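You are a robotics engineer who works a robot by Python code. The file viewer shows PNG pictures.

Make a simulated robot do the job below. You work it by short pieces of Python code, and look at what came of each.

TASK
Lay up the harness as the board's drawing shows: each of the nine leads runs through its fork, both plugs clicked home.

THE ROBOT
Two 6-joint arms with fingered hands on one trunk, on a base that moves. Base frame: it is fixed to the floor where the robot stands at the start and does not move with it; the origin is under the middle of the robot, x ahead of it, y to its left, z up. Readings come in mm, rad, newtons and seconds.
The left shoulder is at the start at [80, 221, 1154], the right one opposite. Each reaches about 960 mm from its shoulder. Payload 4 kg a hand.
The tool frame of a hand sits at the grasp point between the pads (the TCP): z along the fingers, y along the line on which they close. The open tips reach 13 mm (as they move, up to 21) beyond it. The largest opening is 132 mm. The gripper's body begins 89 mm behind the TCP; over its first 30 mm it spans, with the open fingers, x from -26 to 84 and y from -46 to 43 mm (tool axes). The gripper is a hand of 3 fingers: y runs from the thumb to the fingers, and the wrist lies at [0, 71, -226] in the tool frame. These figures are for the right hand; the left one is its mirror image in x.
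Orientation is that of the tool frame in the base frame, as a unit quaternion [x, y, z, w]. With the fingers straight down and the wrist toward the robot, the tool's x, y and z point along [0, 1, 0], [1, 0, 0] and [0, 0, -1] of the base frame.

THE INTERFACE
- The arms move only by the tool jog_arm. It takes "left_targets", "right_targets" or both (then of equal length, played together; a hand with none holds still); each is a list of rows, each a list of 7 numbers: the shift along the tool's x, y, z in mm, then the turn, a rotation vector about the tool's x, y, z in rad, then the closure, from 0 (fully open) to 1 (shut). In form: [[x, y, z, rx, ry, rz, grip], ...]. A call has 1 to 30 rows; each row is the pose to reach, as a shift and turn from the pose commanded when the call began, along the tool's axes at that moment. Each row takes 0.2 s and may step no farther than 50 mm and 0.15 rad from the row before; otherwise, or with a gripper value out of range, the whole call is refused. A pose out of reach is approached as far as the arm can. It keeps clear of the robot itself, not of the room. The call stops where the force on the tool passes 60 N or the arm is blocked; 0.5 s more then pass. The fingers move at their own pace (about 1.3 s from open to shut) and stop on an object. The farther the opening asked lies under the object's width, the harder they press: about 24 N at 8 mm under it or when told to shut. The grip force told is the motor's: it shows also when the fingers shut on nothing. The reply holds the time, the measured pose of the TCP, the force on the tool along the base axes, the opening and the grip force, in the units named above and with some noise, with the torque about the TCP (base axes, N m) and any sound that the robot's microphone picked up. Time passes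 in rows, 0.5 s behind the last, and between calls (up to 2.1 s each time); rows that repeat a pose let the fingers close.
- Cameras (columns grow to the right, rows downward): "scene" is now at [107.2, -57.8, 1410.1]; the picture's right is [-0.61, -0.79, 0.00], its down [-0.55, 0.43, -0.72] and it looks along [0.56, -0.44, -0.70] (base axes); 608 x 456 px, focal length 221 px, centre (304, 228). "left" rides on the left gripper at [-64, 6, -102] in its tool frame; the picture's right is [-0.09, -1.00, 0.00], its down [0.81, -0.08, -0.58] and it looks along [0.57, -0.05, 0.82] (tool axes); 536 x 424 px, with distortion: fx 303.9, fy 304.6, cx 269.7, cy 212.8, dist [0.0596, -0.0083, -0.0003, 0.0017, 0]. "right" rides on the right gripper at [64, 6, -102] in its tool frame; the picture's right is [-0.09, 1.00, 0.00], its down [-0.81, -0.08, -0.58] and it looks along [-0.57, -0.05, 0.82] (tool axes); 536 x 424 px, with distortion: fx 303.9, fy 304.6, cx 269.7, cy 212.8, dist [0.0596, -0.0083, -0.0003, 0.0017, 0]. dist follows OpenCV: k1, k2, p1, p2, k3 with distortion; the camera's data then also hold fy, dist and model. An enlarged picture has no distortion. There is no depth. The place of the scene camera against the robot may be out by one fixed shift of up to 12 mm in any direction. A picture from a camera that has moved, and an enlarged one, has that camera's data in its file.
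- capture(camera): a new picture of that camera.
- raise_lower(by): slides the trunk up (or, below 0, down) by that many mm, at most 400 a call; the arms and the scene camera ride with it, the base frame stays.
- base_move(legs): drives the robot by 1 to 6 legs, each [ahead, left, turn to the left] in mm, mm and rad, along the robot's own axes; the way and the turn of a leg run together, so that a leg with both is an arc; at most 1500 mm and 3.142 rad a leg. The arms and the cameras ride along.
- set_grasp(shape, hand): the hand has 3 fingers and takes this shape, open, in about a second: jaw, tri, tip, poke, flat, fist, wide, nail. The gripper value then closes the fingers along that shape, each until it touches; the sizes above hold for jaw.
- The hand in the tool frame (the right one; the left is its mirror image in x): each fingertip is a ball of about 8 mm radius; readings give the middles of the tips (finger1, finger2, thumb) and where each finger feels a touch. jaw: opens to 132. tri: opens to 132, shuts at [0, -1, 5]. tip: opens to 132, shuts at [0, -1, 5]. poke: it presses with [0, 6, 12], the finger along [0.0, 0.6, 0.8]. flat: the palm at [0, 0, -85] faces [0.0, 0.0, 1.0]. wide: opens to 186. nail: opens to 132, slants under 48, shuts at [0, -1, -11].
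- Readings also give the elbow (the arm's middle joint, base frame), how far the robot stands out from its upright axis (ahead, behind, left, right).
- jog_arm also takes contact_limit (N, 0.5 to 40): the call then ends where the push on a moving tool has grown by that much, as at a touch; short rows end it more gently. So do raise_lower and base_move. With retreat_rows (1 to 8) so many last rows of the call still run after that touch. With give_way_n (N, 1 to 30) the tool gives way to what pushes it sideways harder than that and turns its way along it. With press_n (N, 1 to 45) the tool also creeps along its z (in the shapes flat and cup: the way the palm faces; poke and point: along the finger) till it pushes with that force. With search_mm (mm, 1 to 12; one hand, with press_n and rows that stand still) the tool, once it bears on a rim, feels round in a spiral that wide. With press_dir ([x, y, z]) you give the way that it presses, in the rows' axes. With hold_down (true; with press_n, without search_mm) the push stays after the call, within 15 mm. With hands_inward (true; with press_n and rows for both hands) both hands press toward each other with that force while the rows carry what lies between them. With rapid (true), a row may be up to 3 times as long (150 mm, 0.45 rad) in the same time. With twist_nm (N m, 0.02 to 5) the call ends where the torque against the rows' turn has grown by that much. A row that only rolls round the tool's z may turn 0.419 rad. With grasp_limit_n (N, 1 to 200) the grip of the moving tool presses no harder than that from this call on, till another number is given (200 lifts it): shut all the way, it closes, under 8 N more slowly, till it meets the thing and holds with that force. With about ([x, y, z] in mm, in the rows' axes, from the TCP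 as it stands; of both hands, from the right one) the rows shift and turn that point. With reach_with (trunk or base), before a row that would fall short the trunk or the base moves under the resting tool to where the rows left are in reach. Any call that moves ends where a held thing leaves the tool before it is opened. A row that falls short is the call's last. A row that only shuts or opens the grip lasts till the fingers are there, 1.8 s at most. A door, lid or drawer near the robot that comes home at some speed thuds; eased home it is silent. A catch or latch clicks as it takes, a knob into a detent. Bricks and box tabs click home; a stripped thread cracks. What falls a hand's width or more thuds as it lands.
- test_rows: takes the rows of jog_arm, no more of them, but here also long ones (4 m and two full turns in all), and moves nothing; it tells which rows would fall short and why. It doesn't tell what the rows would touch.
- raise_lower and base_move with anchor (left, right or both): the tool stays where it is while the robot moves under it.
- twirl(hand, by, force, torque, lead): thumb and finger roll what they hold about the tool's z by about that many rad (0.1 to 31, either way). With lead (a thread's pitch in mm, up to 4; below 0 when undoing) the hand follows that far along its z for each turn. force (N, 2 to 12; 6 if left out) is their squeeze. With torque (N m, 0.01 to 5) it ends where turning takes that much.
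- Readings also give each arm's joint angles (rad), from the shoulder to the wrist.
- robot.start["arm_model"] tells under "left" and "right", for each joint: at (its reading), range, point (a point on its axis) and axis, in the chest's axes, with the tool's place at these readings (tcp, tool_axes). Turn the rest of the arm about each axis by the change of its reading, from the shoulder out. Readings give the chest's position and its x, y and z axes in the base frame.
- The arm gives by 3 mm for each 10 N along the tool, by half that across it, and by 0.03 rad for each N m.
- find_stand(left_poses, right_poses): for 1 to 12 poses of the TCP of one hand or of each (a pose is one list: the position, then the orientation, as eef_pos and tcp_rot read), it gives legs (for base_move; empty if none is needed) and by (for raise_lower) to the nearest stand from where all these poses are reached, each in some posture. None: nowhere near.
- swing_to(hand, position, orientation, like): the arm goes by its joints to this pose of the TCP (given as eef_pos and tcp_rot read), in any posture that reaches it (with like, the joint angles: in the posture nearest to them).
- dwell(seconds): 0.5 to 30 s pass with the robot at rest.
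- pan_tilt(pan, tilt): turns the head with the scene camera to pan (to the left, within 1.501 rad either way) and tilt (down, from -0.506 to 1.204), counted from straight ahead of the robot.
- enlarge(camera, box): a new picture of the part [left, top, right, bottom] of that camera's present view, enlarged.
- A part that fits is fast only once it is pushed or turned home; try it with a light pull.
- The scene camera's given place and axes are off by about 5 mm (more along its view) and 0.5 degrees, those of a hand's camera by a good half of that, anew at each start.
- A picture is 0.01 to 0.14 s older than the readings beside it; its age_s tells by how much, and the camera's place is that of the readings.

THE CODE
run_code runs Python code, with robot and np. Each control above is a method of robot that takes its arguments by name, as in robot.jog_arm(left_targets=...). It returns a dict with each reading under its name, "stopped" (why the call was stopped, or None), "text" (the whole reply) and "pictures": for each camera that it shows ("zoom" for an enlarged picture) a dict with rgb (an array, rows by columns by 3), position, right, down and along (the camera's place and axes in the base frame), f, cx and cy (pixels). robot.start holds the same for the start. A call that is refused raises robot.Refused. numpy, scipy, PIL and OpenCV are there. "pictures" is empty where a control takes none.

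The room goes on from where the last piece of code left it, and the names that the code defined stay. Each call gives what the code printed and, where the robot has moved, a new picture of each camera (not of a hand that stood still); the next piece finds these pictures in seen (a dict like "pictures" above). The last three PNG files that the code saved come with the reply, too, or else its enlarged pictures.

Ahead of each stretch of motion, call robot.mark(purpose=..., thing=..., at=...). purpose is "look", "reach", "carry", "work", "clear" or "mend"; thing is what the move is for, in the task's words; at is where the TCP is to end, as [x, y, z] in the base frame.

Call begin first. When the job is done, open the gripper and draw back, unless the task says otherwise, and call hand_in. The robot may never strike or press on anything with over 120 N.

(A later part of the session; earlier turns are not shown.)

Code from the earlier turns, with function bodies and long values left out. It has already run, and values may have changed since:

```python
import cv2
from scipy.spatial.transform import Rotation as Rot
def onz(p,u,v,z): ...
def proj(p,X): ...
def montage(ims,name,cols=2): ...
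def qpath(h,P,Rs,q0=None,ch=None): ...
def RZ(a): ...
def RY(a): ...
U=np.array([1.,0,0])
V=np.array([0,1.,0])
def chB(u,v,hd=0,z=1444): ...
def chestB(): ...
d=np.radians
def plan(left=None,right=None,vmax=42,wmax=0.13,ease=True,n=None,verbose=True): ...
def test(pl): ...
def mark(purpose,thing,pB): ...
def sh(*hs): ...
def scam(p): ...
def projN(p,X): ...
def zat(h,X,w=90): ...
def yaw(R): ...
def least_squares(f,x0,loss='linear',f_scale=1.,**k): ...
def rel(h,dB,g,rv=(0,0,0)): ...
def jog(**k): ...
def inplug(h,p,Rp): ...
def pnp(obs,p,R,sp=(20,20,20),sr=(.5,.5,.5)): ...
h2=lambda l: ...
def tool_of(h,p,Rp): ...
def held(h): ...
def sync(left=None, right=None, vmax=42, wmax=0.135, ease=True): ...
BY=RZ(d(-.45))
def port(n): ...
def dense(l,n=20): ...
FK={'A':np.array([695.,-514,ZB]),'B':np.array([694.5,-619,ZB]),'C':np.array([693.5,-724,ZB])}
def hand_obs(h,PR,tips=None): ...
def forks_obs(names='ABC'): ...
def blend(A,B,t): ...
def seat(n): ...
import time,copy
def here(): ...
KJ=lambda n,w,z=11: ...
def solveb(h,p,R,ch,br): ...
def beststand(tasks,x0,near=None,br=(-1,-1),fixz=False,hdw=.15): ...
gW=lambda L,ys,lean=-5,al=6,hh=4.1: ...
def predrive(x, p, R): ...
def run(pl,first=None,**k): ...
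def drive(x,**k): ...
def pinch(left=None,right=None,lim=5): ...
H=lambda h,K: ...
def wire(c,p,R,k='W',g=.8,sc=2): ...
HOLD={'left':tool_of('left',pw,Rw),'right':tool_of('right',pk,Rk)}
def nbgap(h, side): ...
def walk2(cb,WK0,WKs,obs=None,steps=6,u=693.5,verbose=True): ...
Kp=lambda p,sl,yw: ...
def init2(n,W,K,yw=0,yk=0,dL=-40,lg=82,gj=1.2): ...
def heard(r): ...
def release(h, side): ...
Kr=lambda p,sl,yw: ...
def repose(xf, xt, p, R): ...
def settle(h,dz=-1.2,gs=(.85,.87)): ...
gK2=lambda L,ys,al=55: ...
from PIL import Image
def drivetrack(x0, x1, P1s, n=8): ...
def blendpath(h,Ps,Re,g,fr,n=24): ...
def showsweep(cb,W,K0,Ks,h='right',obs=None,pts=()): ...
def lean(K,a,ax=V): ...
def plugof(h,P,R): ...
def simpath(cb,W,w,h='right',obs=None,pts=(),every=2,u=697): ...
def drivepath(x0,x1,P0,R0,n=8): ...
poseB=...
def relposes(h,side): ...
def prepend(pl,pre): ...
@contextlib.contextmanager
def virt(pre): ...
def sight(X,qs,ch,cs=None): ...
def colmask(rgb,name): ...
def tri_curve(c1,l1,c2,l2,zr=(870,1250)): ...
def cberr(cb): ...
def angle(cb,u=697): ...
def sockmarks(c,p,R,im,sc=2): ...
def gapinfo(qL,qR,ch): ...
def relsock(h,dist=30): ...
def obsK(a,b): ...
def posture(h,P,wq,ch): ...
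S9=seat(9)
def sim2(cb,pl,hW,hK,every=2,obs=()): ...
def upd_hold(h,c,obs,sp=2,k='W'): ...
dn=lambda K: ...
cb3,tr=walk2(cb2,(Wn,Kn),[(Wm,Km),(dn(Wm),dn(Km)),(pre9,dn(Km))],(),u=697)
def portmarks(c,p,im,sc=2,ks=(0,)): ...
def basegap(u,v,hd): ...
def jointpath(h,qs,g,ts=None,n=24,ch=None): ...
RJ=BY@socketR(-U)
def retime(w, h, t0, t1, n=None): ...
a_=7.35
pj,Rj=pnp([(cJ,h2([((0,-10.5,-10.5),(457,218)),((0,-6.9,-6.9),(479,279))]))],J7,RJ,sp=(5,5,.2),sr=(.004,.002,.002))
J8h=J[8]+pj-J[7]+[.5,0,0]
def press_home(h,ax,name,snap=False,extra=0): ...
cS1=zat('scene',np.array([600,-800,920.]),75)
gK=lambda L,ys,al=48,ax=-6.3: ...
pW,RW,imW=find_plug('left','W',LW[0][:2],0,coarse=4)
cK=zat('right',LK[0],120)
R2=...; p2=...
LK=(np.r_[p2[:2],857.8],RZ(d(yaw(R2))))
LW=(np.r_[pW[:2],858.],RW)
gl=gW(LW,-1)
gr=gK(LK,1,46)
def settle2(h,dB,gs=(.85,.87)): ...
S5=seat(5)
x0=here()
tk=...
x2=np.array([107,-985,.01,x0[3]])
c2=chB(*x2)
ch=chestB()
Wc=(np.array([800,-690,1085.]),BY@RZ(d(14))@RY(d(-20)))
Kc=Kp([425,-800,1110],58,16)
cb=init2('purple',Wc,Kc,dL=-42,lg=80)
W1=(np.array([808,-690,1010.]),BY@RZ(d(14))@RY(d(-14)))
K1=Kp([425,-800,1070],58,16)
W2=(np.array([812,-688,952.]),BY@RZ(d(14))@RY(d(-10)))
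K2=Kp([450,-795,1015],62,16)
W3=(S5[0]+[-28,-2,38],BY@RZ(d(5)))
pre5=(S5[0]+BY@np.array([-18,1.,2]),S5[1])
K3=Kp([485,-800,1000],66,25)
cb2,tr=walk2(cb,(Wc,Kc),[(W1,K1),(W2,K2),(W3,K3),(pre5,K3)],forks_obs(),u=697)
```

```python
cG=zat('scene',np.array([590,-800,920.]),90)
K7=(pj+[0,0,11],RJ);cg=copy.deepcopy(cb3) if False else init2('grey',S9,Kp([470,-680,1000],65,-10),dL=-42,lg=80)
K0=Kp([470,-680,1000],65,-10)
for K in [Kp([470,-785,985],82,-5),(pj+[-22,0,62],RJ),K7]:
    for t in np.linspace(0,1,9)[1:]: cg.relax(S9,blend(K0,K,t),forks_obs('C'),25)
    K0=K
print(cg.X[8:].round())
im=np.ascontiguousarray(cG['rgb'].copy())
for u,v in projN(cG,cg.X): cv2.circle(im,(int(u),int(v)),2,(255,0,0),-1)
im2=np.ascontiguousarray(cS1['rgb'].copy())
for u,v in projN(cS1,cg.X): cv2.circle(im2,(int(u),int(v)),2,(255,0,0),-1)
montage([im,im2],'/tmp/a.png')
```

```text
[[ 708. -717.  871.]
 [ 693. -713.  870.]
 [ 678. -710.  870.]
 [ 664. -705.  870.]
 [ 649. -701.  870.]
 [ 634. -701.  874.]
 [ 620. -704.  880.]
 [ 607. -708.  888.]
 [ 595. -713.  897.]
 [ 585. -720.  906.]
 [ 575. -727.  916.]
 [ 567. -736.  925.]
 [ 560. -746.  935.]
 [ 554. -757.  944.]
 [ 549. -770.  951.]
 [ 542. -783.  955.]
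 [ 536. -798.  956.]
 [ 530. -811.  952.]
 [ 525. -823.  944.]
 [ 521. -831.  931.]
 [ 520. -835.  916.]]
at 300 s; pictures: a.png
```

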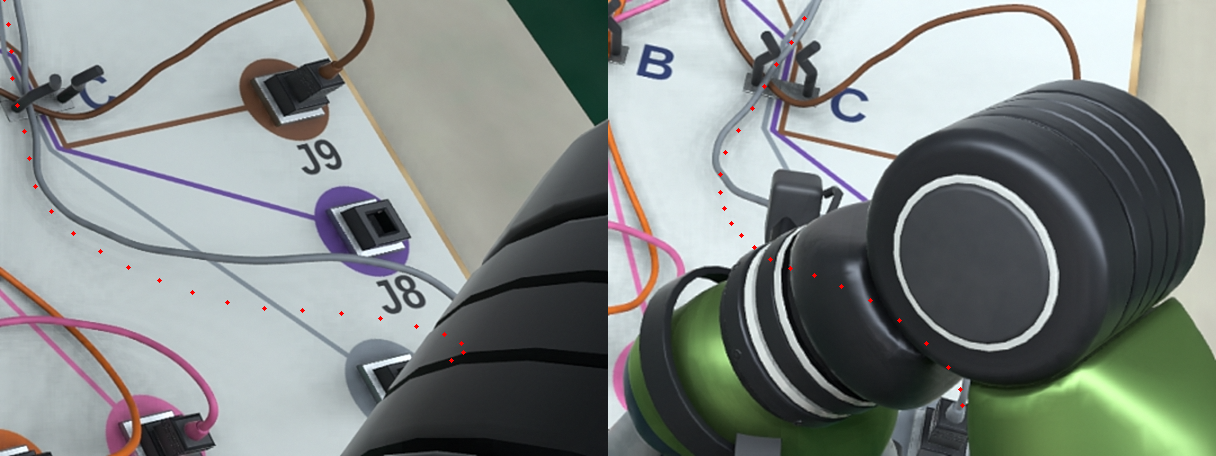

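```python
for x in [(150,-780,-.1),(150,-820,0),(120,-850,0),(180,-800,.2),(100,-800,.1),(60,-820,-.1),(150,-860,.25),(200,-850,-.2)]:
    c_=chB(*x,x0[3]);q,e=solveb('right',*H('right',KJ(8,-V)),c_,-1);qL,eL=solveb('left',*H('left',S5),c_,-1)
    qa=solveb('left',*H('left',W2),c_,-1)[0];qb=solveb('right',*H('right',K2),c_,-1)[0]
    print(x,'J8',q.round(2),round(e,2),'port',qL.round(2),round(eL,2),'lay',qb.round(2),gapinfo(qa,qb,c_))
```

```text
(150, -780, -0.1) J8 [ 0.01  0.2   1.32  1.   -2.01  0.37] 0.34 port [-0.08  0.51  1.11 -0.63 -1.48 -1.56] 0.0 lay [-0.73 -0.38  2.45  0.43 -1.34  2.28] (53, 1, 4)
(150, -820, 0) J8 [ 0.03  0.13  1.4   1.04 -2.01  0.44] 0.26 port [-0.12  0.57  1.01 -0.62 -1.41 -1.59] 0.0 lay [-0.81 -0.37  2.44  0.3  -1.29  2.44] (33, 1, 4)
(120, -850, 0) J8 [-0.04  0.22  1.28  1.06 -2.01  0.45] 0.16 port [-0.06  0.68  0.82 -0.63 -1.32 -1.59] 0.0 lay [-0.81 -0.24  2.35  0.31 -1.32  2.44] (13, 1, 4)
(180, -800, 0.2) J8 [ 0.37 -0.06  1.63  1.01 -2.01  0.39] 0.44 port [-0.37  0.64  0.87 -0.63 -1.4  -1.51] 0.0 lay [-0.79 -0.63  2.57  0.18 -1.14  2.57] (48, 1, 4)
(100, -800, 0.1) J8 [ 0.2   0.22  1.29  1.   -2.01  0.37] 0.32 port [-0.24  1.09  0.03 -0.72 -1.06 -1.27] 0.04 lay [-0.53 -0.36  2.44  0.43 -1.35  2.28] (43, 1, 4)
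(60, -820, -0.1) J8 [-0.09  0.49  0.87  0.96 -2.01  0.28] 0.12 port [ 0.01  1.01  0.18 -0.7  -1.09 -1.36] 0.01 lay [-0.66 -0.11  2.22  0.47 -1.41  2.25] (25, 1, 4)
(150, -860, 0.25) J8 [ 0.25 -0.01  1.57  1.07 -2.01  0.48] 0.24 port [-0.31  0.83  0.52 -0.65 -1.21 -1.5 ] 0.0 lay [-0.81 -0.43  2.48  0.12 -1.22  2.65] (14, 1, 4)
(200, -850, -0.2) J8 [-0.27  0.12  1.41  1.08 -2.01  0.5 ] 0.15 port [ 0.16  0.27  1.47 -0.6  -1.5  -1.75] 0.0 lay [-1.14 -0.28  2.38  0.21 -1.28  2.56] (22, 1, 6)
at 300 s; pictures: none, as the robot has not moved
```

```python
G3=np.array([onz(cG,u,v,z) for (u,v),z in zip([(90,228),(150,252),(210,260),(300,258),(370,262),(420,277),(455,300)],[880,900,920,948,957,953,942])]+[pj+[0,0,32]]);print(G3.round())
for z in (11,30,60):
    o=hand_obs('right',H('right',(J8h+[0,0,z],RJ)));D=np.linalg.norm(dense(list(G3),10)[:,None]-o[None,:,:3],axis=2)-o[None,:,3]-2.2;i,j=np.unravel_index(D.argmin(),D.shape);print(z,D.min().round(1),o[j].round(),dense(list(G3),10)[i].round())
print(hand_obs('right',H('right',(J8h+[0,0,11],RJ)))[36:].round())
```

```text
[[ 620. -714.  880.]
 [ 600. -727.  900.]
 [ 587. -742.  920.]
 [ 576. -767.  948.]
 [ 567. -793.  957.]
 [ 556. -815.  953.]
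 [ 543. -834.  942.]
 [ 520. -835.  917.]]
11 -3.5 [ 558. -827.  951.    9.] [ 552. -823.  951.]
30 6.4 [ 565. -826.  964.    9.] [ 555. -816.  953.]
60 26.2 [ 574. -837.  978.    9.] [ 554. -818.  952.]
[[ 588. -854.  904.    9.]
 [ 583. -848.  912.    9.]
 [ 579. -842.  921.    9.]
 [ 574. -837.  929.    9.]
 [ 570. -831.  937.    9.]
 [ 565. -826.  945.    9.]
 [ 565. -826.  945.    9.]
 [ 558. -827.  951.    9.]
 [ 552. -828.  957.    9.]
 [ 545. -830.  964.    9.]
 [ 538. -831.  970.    9.]
 [ 532. -832.  976.    9.]
 [ 499. -862.  993.   42.]
 [ 550. -892. 1021.   20.]]
at 300 s; pictures: none, as the robot has not moved
```

```python
W1=(np.array([815,-690,1010.]),BY@RZ(d(16))@RY(d(-14)));K1=Kp([445,-818,1065],55,20)
W2=(np.array([815,-688,952.]),BY@RZ(d(16))@RY(d(-10)));K2=Kp([462,-815,1012],60,20);K3=Kp([490,-815,1000],64,25)
tk=[dict(left=H('left',W1),right=H('right',K1)),dict(left=H('left',W2),right=H('right',K2)),dict(left=H('left',S5),right=H('right',K3)),dict(right=H('right',KJ(8,-U)))]
x2=beststand(tk,(120,-780,-.1,x0[3]),near=(200,-700,-.06,x0[3]),br=(-1,-1),fixz=True);c2=chB(*x2)
Wc=(np.array([812,-690,1095.]),BY@RZ(d(16))@RY(d(-22)));Kc=Kp([425,-820,1110],55,20)
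for h,K in(('left',Wc),('right',Kc)): print(h,solveb(h,*H(h,K),c2,-1))
cb=init2('purple',Wc,Kc,dL=-42,lg=80);print('zmin',cb.X[cb.X[:,2].argmin()].round(),cb.at(697).round())
cb2,tr=walk2(cb,(Wc,Kc),[(W1,K1),(W2,K2)],(),u=697)
gL=predrive(x2,*H('left',Wc));gR=predrive(x2,*H('right',Kc));print(gL[0],gR[0])
print(drivetrack(x0,x2,[Wc[0],Kc[0]]))
```

```text
stand [  86.52 -789.99   -0.2  1466.  ] marg 0.24 gap 50 basegap 168
    {'left': [-0.13, 0.5, 1.38, -0.78, -1.77, -1.28], 'right': [-0.6, -0.01, 2.33, 0.63, -1.77, 2.27]}
    {'left': [-0.11, 0.52, 1.2, -0.73, -1.69, -1.22], 'right': [-0.59, -0.11, 2.23, 0.62, -1.54, 2.09]}
    {'left': [0.07, 0.66, 0.85, -0.63, -1.37, -1.54], 'right': [-0.53, -0.09, 2.15, 0.7, -1.52, 1.91]}
    {'right': [-0.52, -0.21, 1.76, 0.75, -0.52, 1.55]}
left (array([-0.158,  0.492,  1.609, -0.885, -1.837, -1.365]), np.float64(1.3183771416965108e-07))
right (array([-0.619,  0.035,  2.445,  0.646, -1.894,  2.38 ]), np.float64(2.6810728720965213e-07))
zmin [ 648. -743.  995.] [ 697. -723. 1011.]
[ 815. -690. 1010.] [ 445. -818. 1065.] [(-723, 998), (-723, 985), (-724, 972), (-723, 960), (-724, 948), (-724, 935)] T 289
[ 815. -688.  952.] [ 462. -815. 1012.] [(-724, 925), (-724, 915), (-723, 905), (-723, 896), (-723, 886), (-721, 882)] T 231
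[1094.657  -19.204 1098.577] [ 733.962 -198.218 1121.877]
[[1104.  -16.  739. -199.   61.]
 [1073. -102.  705. -278.  111.]
 [1041. -188.  670. -358.  144.]
 [1007. -273.  633. -436.  178.]
 [ 972. -357.  595. -514.  206.]
 [ 935. -441.  556. -591.  160.]
 [ 897. -524.  515. -668.  135.]
 [ 858. -607.  473. -744.  137.]
 [ 817. -689.  430. -819.  163.]]
at 300 s; pictures: none, as the robot has not moved
```

```python
p0=poseB('right')[0];l0=poseB('left')[0]
wl=blendpath('left',[l0+[-5,0,35],l0+[-5,15,105],(l0+gL[0])/2+[5,20,70],gL[0]],gL[1],1,fr=[.02,.25,.7,1],n=28)
wr=blendpath('right',[p0+[12,0,35],p0+[55,-5,105],(p0+gR[0])/2+[35,-15,60],gR[0]],gR[1],1,fr=[.08,.45,.8,1],n=28)
pl=sync(wl,wr);cb=init2('purple',held('left'),held('right'),dL=-39);cbc=sim2(cb,pl,'left','right')
QR=qpath('right',*pl['right'][:2],ch=ch)[0];print(QR.round(2));test(pl)
```

```text
left rows 12 ikerr 0.000 marg 0.15 dq 0.13 low 89 qend [-0.16  0.49  1.61 -0.88 -1.84 -1.36]
right rows 12 ikerr 0.000 marg 0.11 dq 0.11 low 36 qend [-0.62  0.04  2.45  0.65 -1.9   2.38]
armgap 39 at 4
dist [481. 457. 426. 417. 415. 406.]
1 low [ 774. -202.  852.] T 161 at697 [-220.  864.]
3 low [ 840. -235.  852.] T 252 at697 [-242.  920.]
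5 low [ 861. -212.  887.] T 263 at697 [-237. 1001.]
7 low [ 902. -172.  929.] T 270 at697 [-235. 1049.]
9 low [ 924. -128.  972.] T 279 at697 [0. 0.]
11 low [949. -91. 993.] T 285 at697 [0. 0.]
[[-0.56 -0.29  1.89  0.77 -1.64  2.7 ]
 [-0.56 -0.3   2.    0.75 -1.67  2.69]
 [-0.57 -0.32  2.11  0.73 -1.69  2.64]
 [-0.56 -0.31  2.2   0.71 -1.72  2.59]
 [-0.56 -0.3   2.29  0.69 -1.75  2.53]
 [-0.56 -0.27  2.34  0.68 -1.78  2.49]
 [-0.56 -0.23  2.38  0.68 -1.81  2.46]
 [-0.56 -0.19  2.42  0.67 -1.83  2.42]
 [-0.56 -0.14  2.44  0.67 -1.85  2.4 ]
 [-0.58 -0.06  2.45  0.66 -1.88  2.39]
 [-0.61  0.01  2.45  0.65 -1.89  2.39]
 [-0.62  0.04  2.45  0.65 -1.9   2.38]]
every row is in reach
at 300 s; pictures: scene
```

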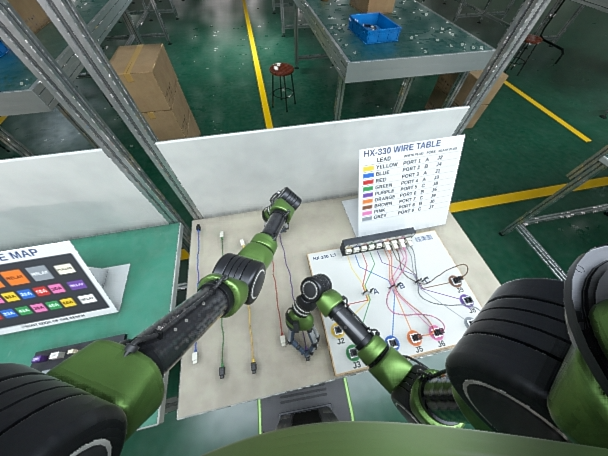

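```python
wl=blendpath('left',[l0+[-2,0,35],l0+[-4,8,110],(l0+gL[0])/2+[8,20,75],gL[0]],gL[1],1,fr=[.02,.2,.7,1],n=28)
wr=blendpath('right',[p0+[4,0,35],p0+[28,-5,110],(p0+gR[0])/2+[25,-15,62],gR[0]],gR[1],1,fr=[.1,.5,.85,1],n=28)
pl=sync(wl,wr);cbc=sim2(cb,pl,'left','right')
mark('carry','purple lead',gL[0]);r=run(pl);sh('left','right')
if not r['stopped']:
    mark('carry','purple lead',H('left',Wc)[0]);drive(x2);sh('left','right')
pw,Rw=held('left');pk,Rk=held('right')
cW=zat('left',pw+Rw[:,0]*2,125);cK=zat('right',pk,125)
Image.fromarray(wire(cW,pw,Rw,'W')).save('/tmp/a.png');Image.fromarray(wire(cK,pk,Rk,'K',.6)).save('/tmp/b.png')
```

```text
left rows 12 ikerr 0.000 marg 0.15 dq 0.13 low 88 qend [-0.16  0.49  1.61 -0.88 -1.84 -1.36]
right rows 12 ikerr 0.000 marg 0.08 dq 0.14 low 37 qend [-0.62  0.04  2.45  0.65 -1.9   2.38]
armgap 48 at 11
dist [487. 476. 455. 438. 425. 408.]
1 low [ 806. -240.  852.] T 302 at697 [-242.  870.]
3 low [ 829. -237.  879.] T 303 at697 [-240.  920.]
5 low [ 849. -216.  912.] T 276 at697 [-233.  994.]
7 low [ 897. -175.  943.] T 276 at697 [-229. 1053.]
9 low [ 924. -127.  978.] T 281 at697 [0. 0.]
11 low [949. -91. 993.] T 285 at697 [0. 0.]
['stops so far: 1']
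t 303.5 left [1095.1  -19.1 1097.3] F [-0.  -1.7  0.1] w 14.8 gf 16.4 tips [[-12.3, 12.7, 3.7], [12.1, 13.6, 4.8], [-0.2, -11.4, 1.7]] [('left_touch', [[-9.6, 6.7, 5.8], [10.8, 9.1, 3.8], [1.0, -4.6, 3.4]])]
t 303.5 right [ 732.9 -197.8 1120.1] F [-0.7 -0.   0.2] w 8.6 gf 16.8 tips [[12.4, 14.2, 5.0], [-11.5, 3.2, 1.7], [-0.1, -9.1, 2.5]] [('right_touch', [[9.4, 10.1, 4.4], [-7.6, 2.2, 10.9], [2.7, -3.8, 3.2]])]
drive None [  89.44 -798.74   -0.2  1465.5 ]
t 307.0 left [ 807.3 -704.  1099.1] F [-0.1 -0.3 -0.2] w 14.7 gf 16.7 tips [[-12.3, 12.7, 3.7], [12.1, 13.6, 4.8], [-0.2, -11.4, 1.7]] [('left_touch', [[-10.0, 6.9, 5.9], [10.8, 8.6, 4.5], [0.6, -4.9, 3.0]])]
t 307.0 right [ 422.5 -828.5 1119.5] F [-0.6  0.8  0.2] w 7.7 gf 16.8 tips [[12.4, 14.2, 5.0], [-12.5, 3.5, 3.5], [-0.1, -9.1, 2.5]] [('right_touch', [[8.7, 9.4, 4.0], [-6.6, 2.2, 12.0], [3.3, -4.2, 2.8]])]
at 308 s; pictures: scene, right, left, a.png, b.png
```

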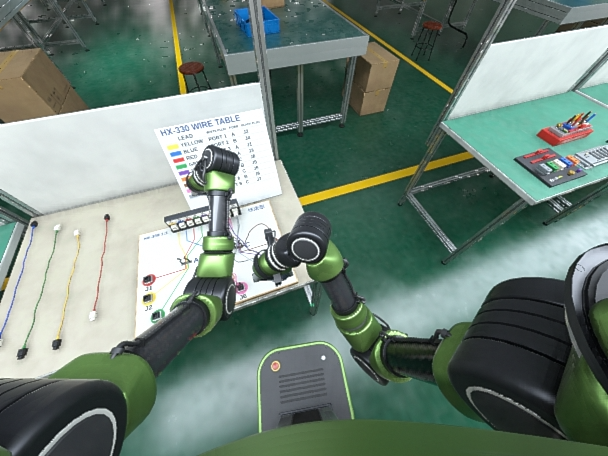

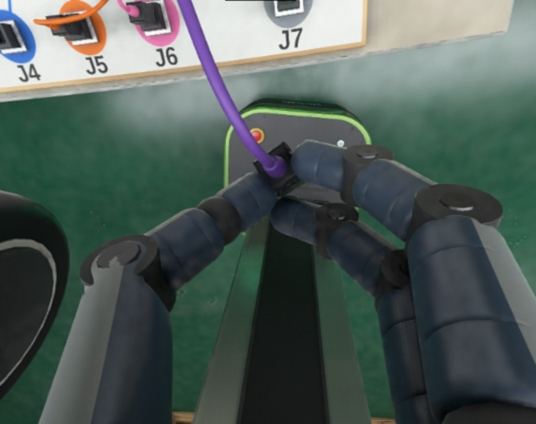

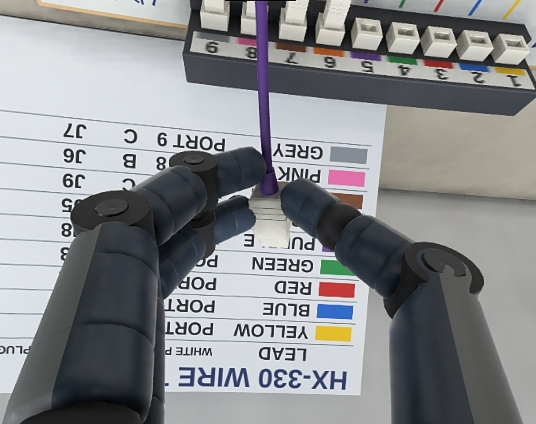

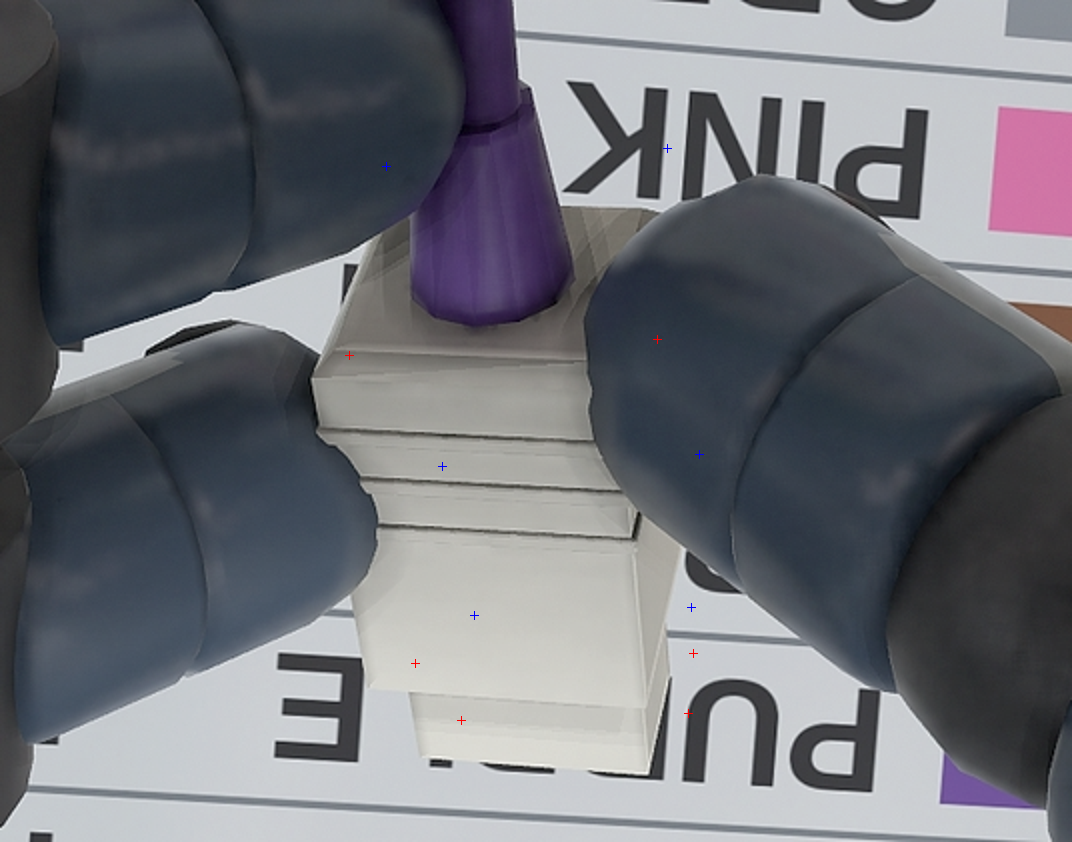

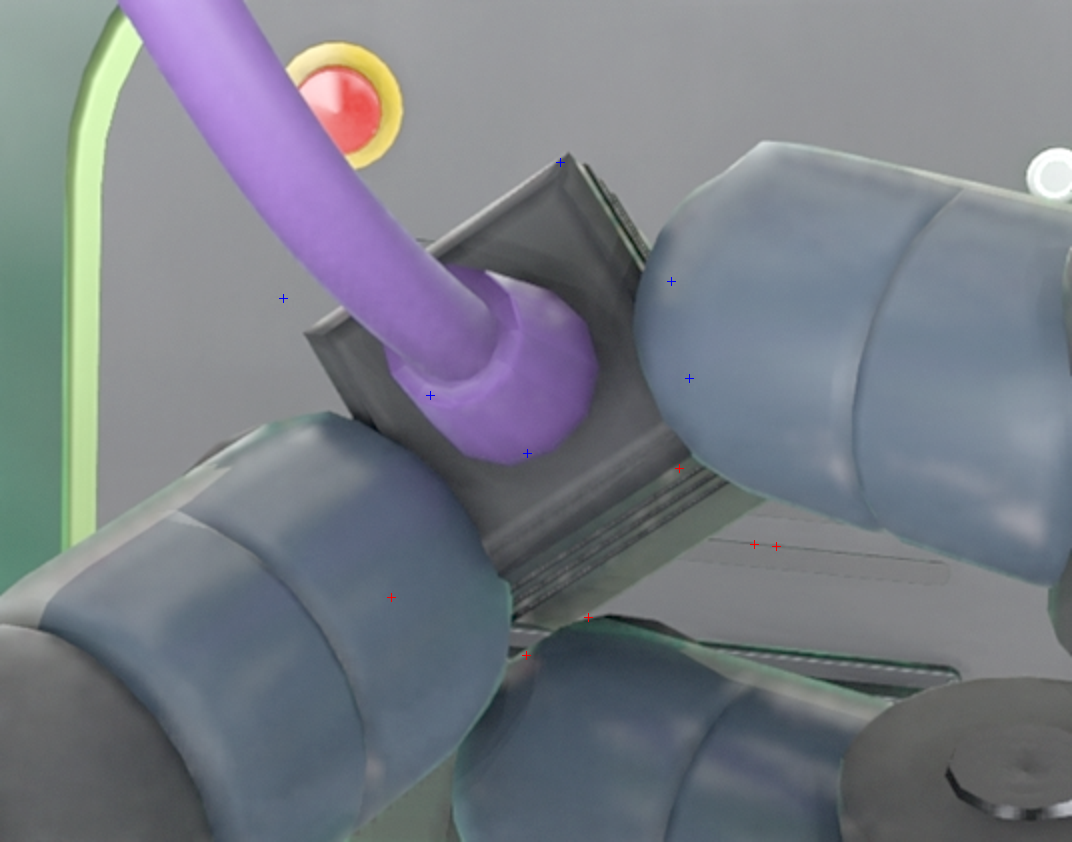

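```python
def pnpl(c,pts,lines,p,R,sp=2,sr=.25):
    def PRx(x): return p+x[:3],R@Rot.from_rotvec(x[3:]).as_matrix()
    def res(x):
        pp,RR=PRx(x);sc=c['f']/np.linalg.norm(pp-c['position']);o=[]
        for a,b in pts: o+=list((proj(c,pp+RR@np.array(a,float))-np.array(b)/2)/sc/.2)
        for a,b,px in lines:
            A,B=proj(c,pp+RR@np.array(a,float)),proj(c,pp+RR@np.array(b,float));t=(B-A)/np.linalg.norm(B-A)
            for q in px: e=np.array(q)/2-A;o.append((t[0]*e[1]-t[1]*e[0])/sc/.2)
        return np.r_[o,x[:3]/np.broadcast_to(sp,3),x[3:]/np.broadcast_to(sr,3)]
    s=least_squares(res,np.zeros(6));print('rms %.2f'%(np.sqrt(np.mean(s.fun[:-6]**2))*.2));return PRx(s.x)
def upd_hold(h,c,obs,lines=(),sp=2,k='W'):
    p0,R0=held(h);p,R=pnpl(c,obs,lines,p0,R0,sp);print(h,(R0.T@(p-p0)).round(1),np.degrees(Rot.from_matrix(R0.T@R).as_rotvec()).round(1));inplug(h,p,R);HOLD[h]=tool_of(h,p,R);return wire(c,p,R,k,.7)
imW=upd_hold('left',cW,[((11,-7.3,7.8),(370,688)),((11,7.3,7.8),(645,709)),((19.3,-6.3,4.2),(422,757)),((19.3,6.3,4.2),(649,775)),((19.3,6.3,-4.2),(669,680)),((-9.6,-7.3,7.8),(311,379)),((-11,-6.1,6.6),(336,351)),((-9.6,7.3,-7.8),(660,213)),((-11,0,0),(491,275))])
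imK=upd_hold('right',cK,[((-9.6,a_,-a_),(569,152)),((-9.6,-a_,-a_),(303,333)),((-21.1,0,0),(448,335)),((-11,0,0),(508,378))],[((11,-a_,a_),(11,a_,a_),[(755,506),(560,625)]),((-9.6,-a_,a_),(-9.6,a_,a_),[(688,456),(508,578)]),((-9.6,-a_,-a_),(-9.6,-a_,a_),[(350,412)]),((-9.6,a_,-a_),(-9.6,a_,a_),[(640,275)])],k='K')
montage([imW[::2,::2],imK[::2,::2]],'/tmp/a.png');print(nbgap('left',-1))
ch=chestB();Wn,Kn=held('left'),held('right');cb=init2('purple',Wn,Kn,dL=-42,lg=80);print(cb.at(697))
W1=(np.array([815,-690,1015.]),BY@RZ(d(16))@RY(d(-16)));K1=Kp([443,-818,1070],56,20)
cb1,tr=walk2(cb,(Wn,Kn),[(W1,K1)],(),u=697)
pl=plan(left=[(*H('left',W1),1)],right=[(*H('right',K1),1)],vmax=30)
print(solveb('left',*H('left',S5),ch,-1),solveb('right',*H('right',KJ(8,-U)),ch,-1))
print('sight',sight(FK['C']+[0,0,55],dict(left=solveb('left',*H('left',W1),ch,-1)[0],right=solveb('right',*H('right',K1),ch,-1)[0]),ch))
```

```text
rms 0.18
left [ 3.4 -1.7 -0.3] [ 7.4 -3.2 -0.6]
left tips [[-25.2, -7.4, 5.4], [-1.5, -13.1, 6.7], [-8.6, 13.9, 3.5]] touch [[-21.7, -2.7, 2.2], [-1.8, -8.0, 5.9], [-9.1, 7.2, 3.7]]
rms 0.10
right [-0.4  1.4 -0.1] [-9.   6.1 -1.6]
right tips [[-8.3, 13.0, 3.7], [2.9, -8.2, 16.5], [-7.7, -13.6, 3.3]] touch [[-7.9, 6.9, 4.7], [5.9, -5.6, 6.8], [-8.4, -7.7, 3.0]]
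[12.3, 0.4, 30.2]
[ 697.    -737.256 1011.045]
[ 815. -690. 1015.] [ 443. -818. 1070.] [(-735, 999), (-733, 987), (-731, 975), (-729, 963), (-727, 952), (-725, 940)] T 290
left rows 5 ikerr 0.000 marg 0.18 dq 0.07 low 197 qend [-0.06  0.45  1.5  -0.65 -1.76 -1.33]
right rows 5 ikerr 0.000 marg 0.12 dq 0.06 low 277 qend [-0.73  0.07  2.29  0.43 -1.85  2.43]
armgap 43
(array([ 0.141,  0.663,  0.861, -0.483, -1.385, -1.626]), np.float64(7.421311374879359e-05)) (array([-0.641, -0.151,  1.767,  0.199, -0.551,  2.193]), np.float64(4.076915513751814e-06))
sight 26.464904701419158
at 308 s; pictures: a.png
```

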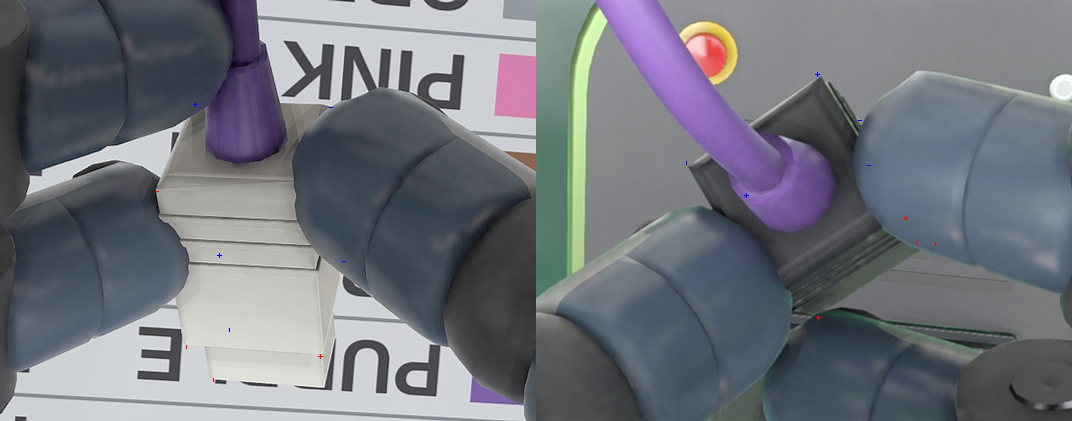

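```python
mark('carry','purple lead over fork C',pl['left'][0][-1]);r=run(pl);sh('left','right')
cb1.relax(held('left'),held('right'),(),60);print(cb1.at(697))
def lookfork(f,cb=None,w=55,name='/tmp/a.png'):
    c=zat('scene',FK[f]+[0,0,55],w);im=np.ascontiguousarray(np.array(Image.fromarray(c['rgb']).resize((1216,912),Image.BICUBIC)))
    if cb is not None:
        for u,v in projN(c,cb.X)*2: cv2.circle(im,(int(u),int(v)),3,(0,0,255),-1)
    for z in (880,904,920,940,960):
        for dv in(-13,0,13):
            u,v=proj(c,np.r_[FK[f][:2]+[0,dv],z])*2;cv2.drawMarker(im,(int(u),int(v)),(255,0,0),cv2.MARKER_CROSS,7,1)
    Image.fromarray(im).save(name);return c
cS=lookfork('C',cb1)
```

```text
['stops so far: 1']
t 310.1 left [ 803.  -686.9 1018.1] F [ 0.1 -0.6 -0.2] w 14.7 gf 16.9 tips [[-12.3, 12.7, 3.7], [12.1, 13.6, 4.8], [-0.2, -11.4, 1.7]] [('left_touch', [[-10.1, 7.2, 5.9], [10.3, 9.4, 3.9], [1.0, -5.3, 3.1]])]
t 310.1 right [ 438.3 -812.1 1083.7] F [-0.7  1.  -0.7] w 7.7 gf 17.4 tips [[12.4, 14.2, 5.0], [-12.5, 3.5, 3.5], [-0.1, -9.1, 2.5]] [('right_touch', [[9.2, 10.1, 4.2], [-7.7, 1.1, 12.4], [2.9, -4.0, 3.8]])]
[ 697.    -721.89   940.928]
at 310 s; pictures: scene, right, left, a.png
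```

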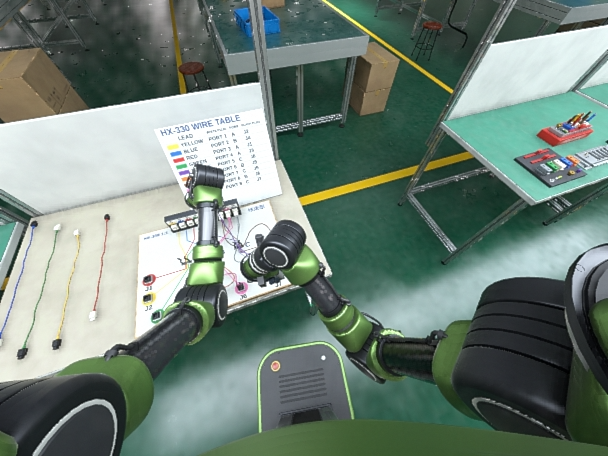

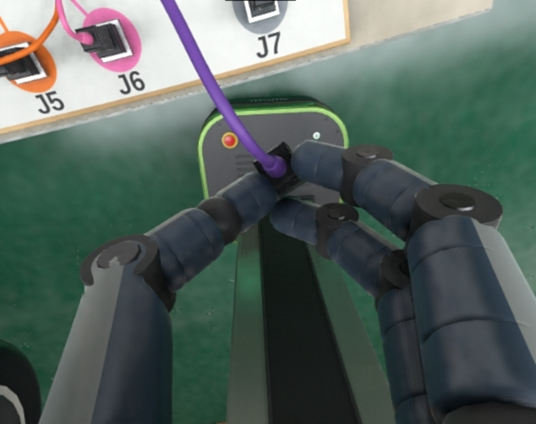

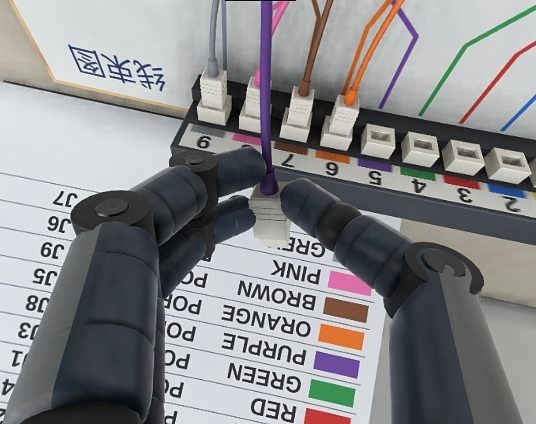

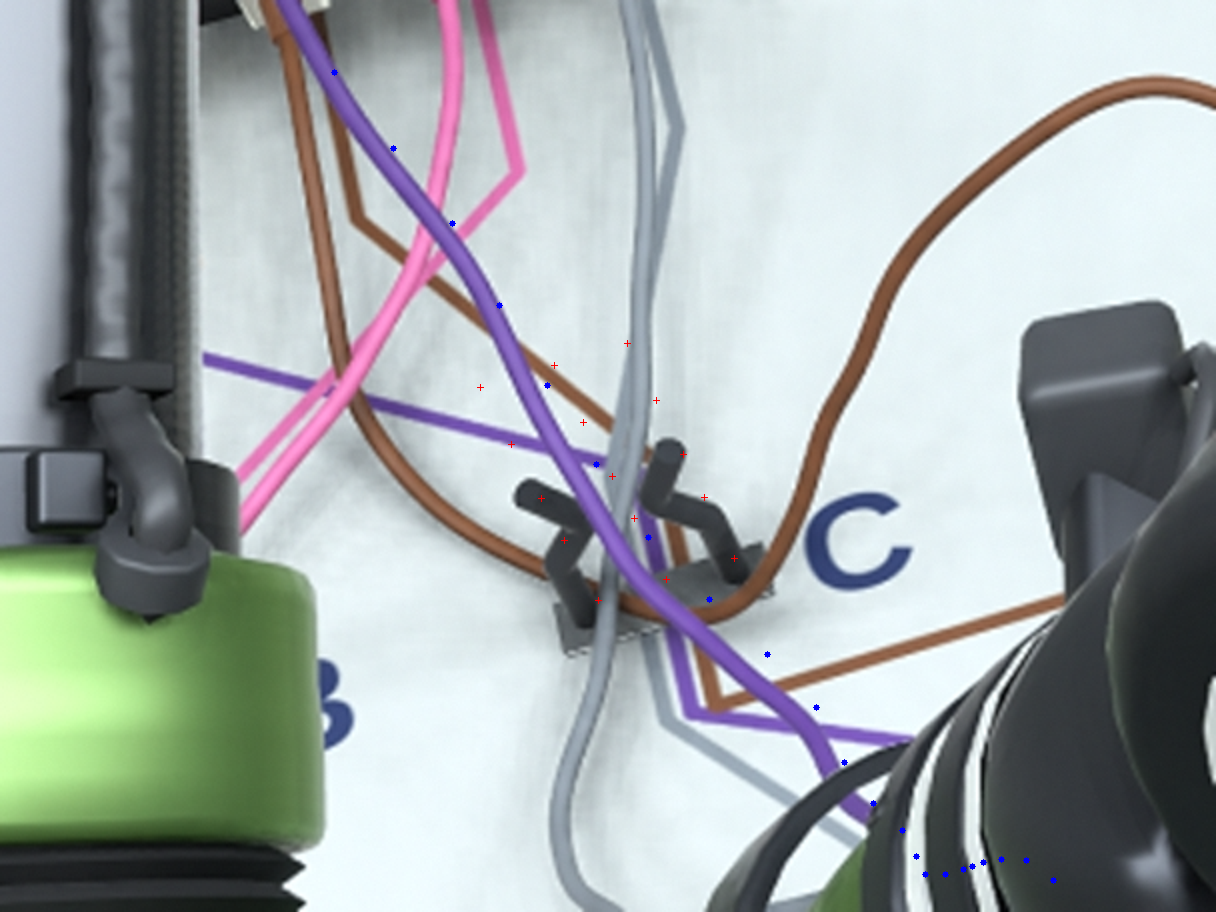

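```python
Wn,Kn=held('left'),held('right')
W2=(Wn[0]+[0,-4.5,-62],BY@RZ(d(16))@RY(d(-10)));K2=Kp(Kn[0]+[16,-1,-58],60,20);print(W2[0],K2[0])
Wm=(Wn[0]+[0,-4.5,-18],blend(Wn,W2,.3)[1]);Km=(Kn[0]+[4,-3,-17],blend(Kn,K2,.3)[1])
cb2,tr=walk2(cb1,(Wn,Kn),[(Wm,Km),(W2,K2)],(),u=697)
pl=plan(left=[(*H('left',Wm),1),(*H('left',W2),1)],right=[(*H('right',Km),1),(*H('right',K2),1)],vmax=20)
mark('carry','purple lead into fork C',pl['left'][0][-1]);r=run(pl);sh('left','right')
cS=lookfork('C',None,40)
```

```text
[ 815.839 -691.21   951.838] [ 458.91  -817.539 1014.265]
[ 816. -691.  996.] [ 447. -820. 1055.] [(-722, 938), (-723, 935), (-724, 932), (-725, 929), (-725, 926), (-726, 923)] T 291
[ 816. -691.  952.] [ 459. -818. 1014.] [(-726, 915), (-726, 908), (-726, 900), (-726, 893), (-726, 885), (-725, 882)] T 252
left rows 5 ikerr 0.000 marg 0.26 dq 0.06 low 145 qend [-0.04  0.48  1.3  -0.59 -1.69 -1.27]
right rows 5 ikerr 0.000 marg 0.19 dq 0.07 low 222 qend [-0.71 -0.05  2.22  0.41 -1.61  2.3 ]
armgap 44
['stops so far: 1']
t 311.8 left [ 803.6 -693.3  958.4] F [-0.1 -0.3  0.3] w 14.7 gf 16.6 tips [[-12.3, 12.7, 3.7], [12.1, 13.6, 4.8], [-0.2, -11.4, 1.7]] [('left_touch', [[-10.1, 7.5, 5.8], [11.1, 8.7, 4.3], [1.3, -5.4, 3.1]])]
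t 311.8 right [ 454.3 -812.8 1025. ] F [-0.7 -0.4  0.1] w 8.1 gf 16.6 tips [[11.9, 13.0, 5.5], [-12.3, 1.3, 0.4], [0.5, -9.3, 3.0]] [('right_touch', [[9.0, 8.9, 4.2], None, [3.4, -4.8, 3.3]])]
at 312 s; pictures: scene, right, left, a.png
```

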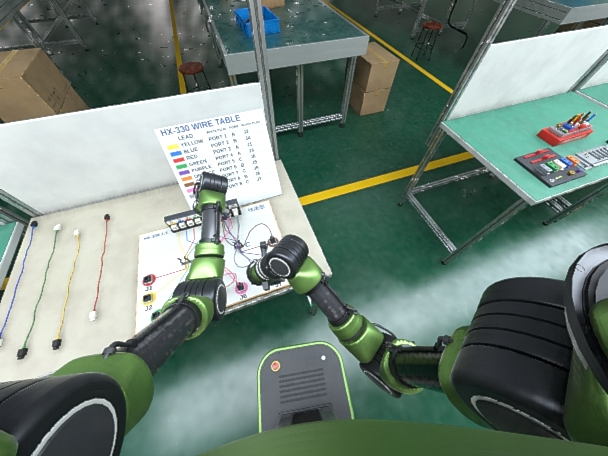

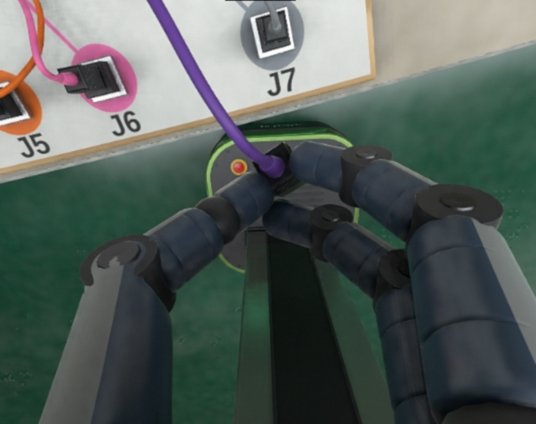

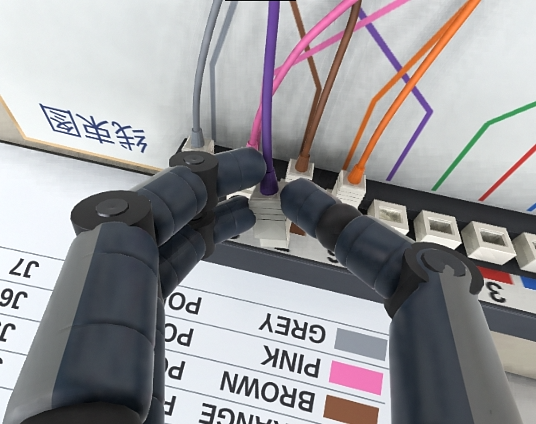

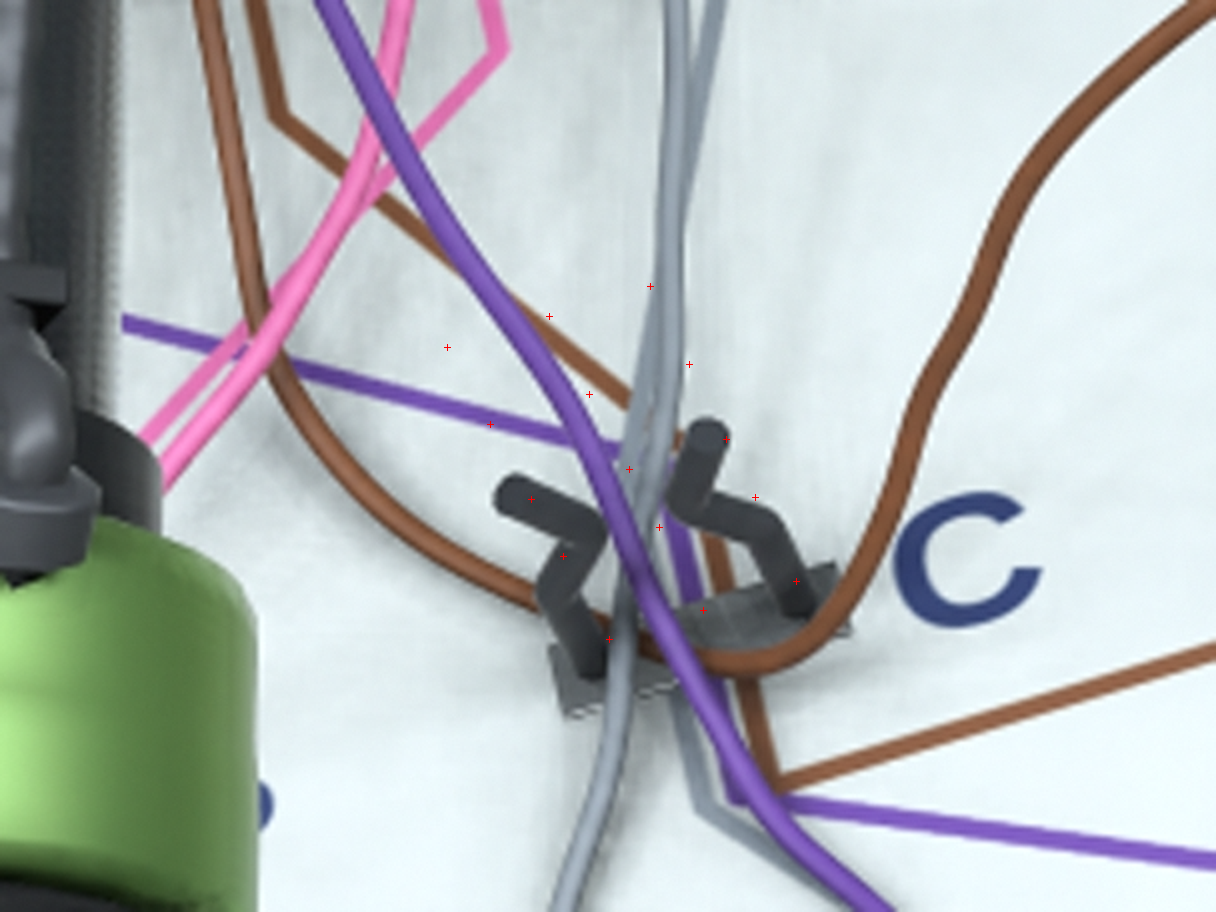

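```python
Wn,Kn=held('left'),held('right')
pre5=(S5[0]+BY@np.array([-19,1.5,2]),S5[1])
Ws=[(np.array([811,-688,936.]),BY@RZ(d(16))@RY(d(-8))),(np.array([813,-648,933.]),BY@RZ(d(12))@RY(d(-5))),(np.array([820,-619,920.]),BY@RZ(d(4))),pre5]
Ks=[Kp([474,-818,1000],62,20),Kp([488,-818,996],64,22),Kp([496,-818,996],65,24),Kp([500,-818,996],66,25)]
pl=plan(left=[(*H('left',W),1) for W in Ws],right=[(*H('right',K),1) for K in Ks],vmax=20)
print(np.c_[pl['left'][0],pl['right'][0]].round())
o=hand_obs('right',H('right',Ks[-1]));print(np.linalg.norm(dense(list(G3),10)[:,None]-o[None,:,:3],axis=2).min())
mark('carry','purple lead, white plug to port 5',pl['left'][0][-1]);r=run(pl);sh('left','right')
cS=lookfork('C',None,40,'/tmp/b.png')
pw,Rw=held('left');cW=zat('left',pw+Rw[:,0]*14,150);Image.fromarray(portmarks(cW,port(5),wire(cW,pw,Rw,'W',1.))).save('/tmp/a.png')
```

```text
left rows 8 ikerr 0.000 marg 0.32 dq 0.09 low 103 qend [ 0.14  0.58  1.02 -0.48 -1.45 -1.65]
right rows 8 ikerr 0.000 marg 0.36 dq 0.04 low 200 qend [-0.64 -0.05  2.13  0.49 -1.5   2.09]
armgap 43
[[ 801. -692.  950.  456. -813. 1022.]
 [ 799. -680.  941.  461. -813. 1017.]
 [ 800. -663.  940.  466. -814. 1012.]
 [ 801. -646.  939.  472. -814. 1009.]
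 [ 804. -629.  935.  479. -814. 1007.]
 [ 810. -616.  927.  486. -814. 1007.]
 [ 814. -614.  915.  491. -815. 1007.]
 [ 817. -614.  909.  493. -815. 1007.]]
71.52283721788741
['stops so far: 1']
t 313.8 left [ 815.9 -612.7  908. ] F [ 0.1  0.9 -0.6] w 14.5 gf 16.6 tips [[-12.3, 12.7, 3.7], [12.1, 13.6, 4.8], [-0.2, -11.4, 1.7]] [('left_touch', [[-10.3, 7.0, 6.0], [11.4, 9.1, 4.2], [0.9, -4.7, 2.9]])]
t 313.8 right [ 492.4 -814.8 1005.3] F [ 0.1 -0.7 -0.3] w 8.1 gf 16.6 tips [[11.9, 13.0, 5.5], [-12.3, 1.3, 0.4], [0.5, -9.3, 3.0]] [('right_touch', [[9.0, 9.0, 3.8], None, [3.2, -4.8, 3.4]])]
at 314 s; pictures: scene, right, left, b.png, a.png
```

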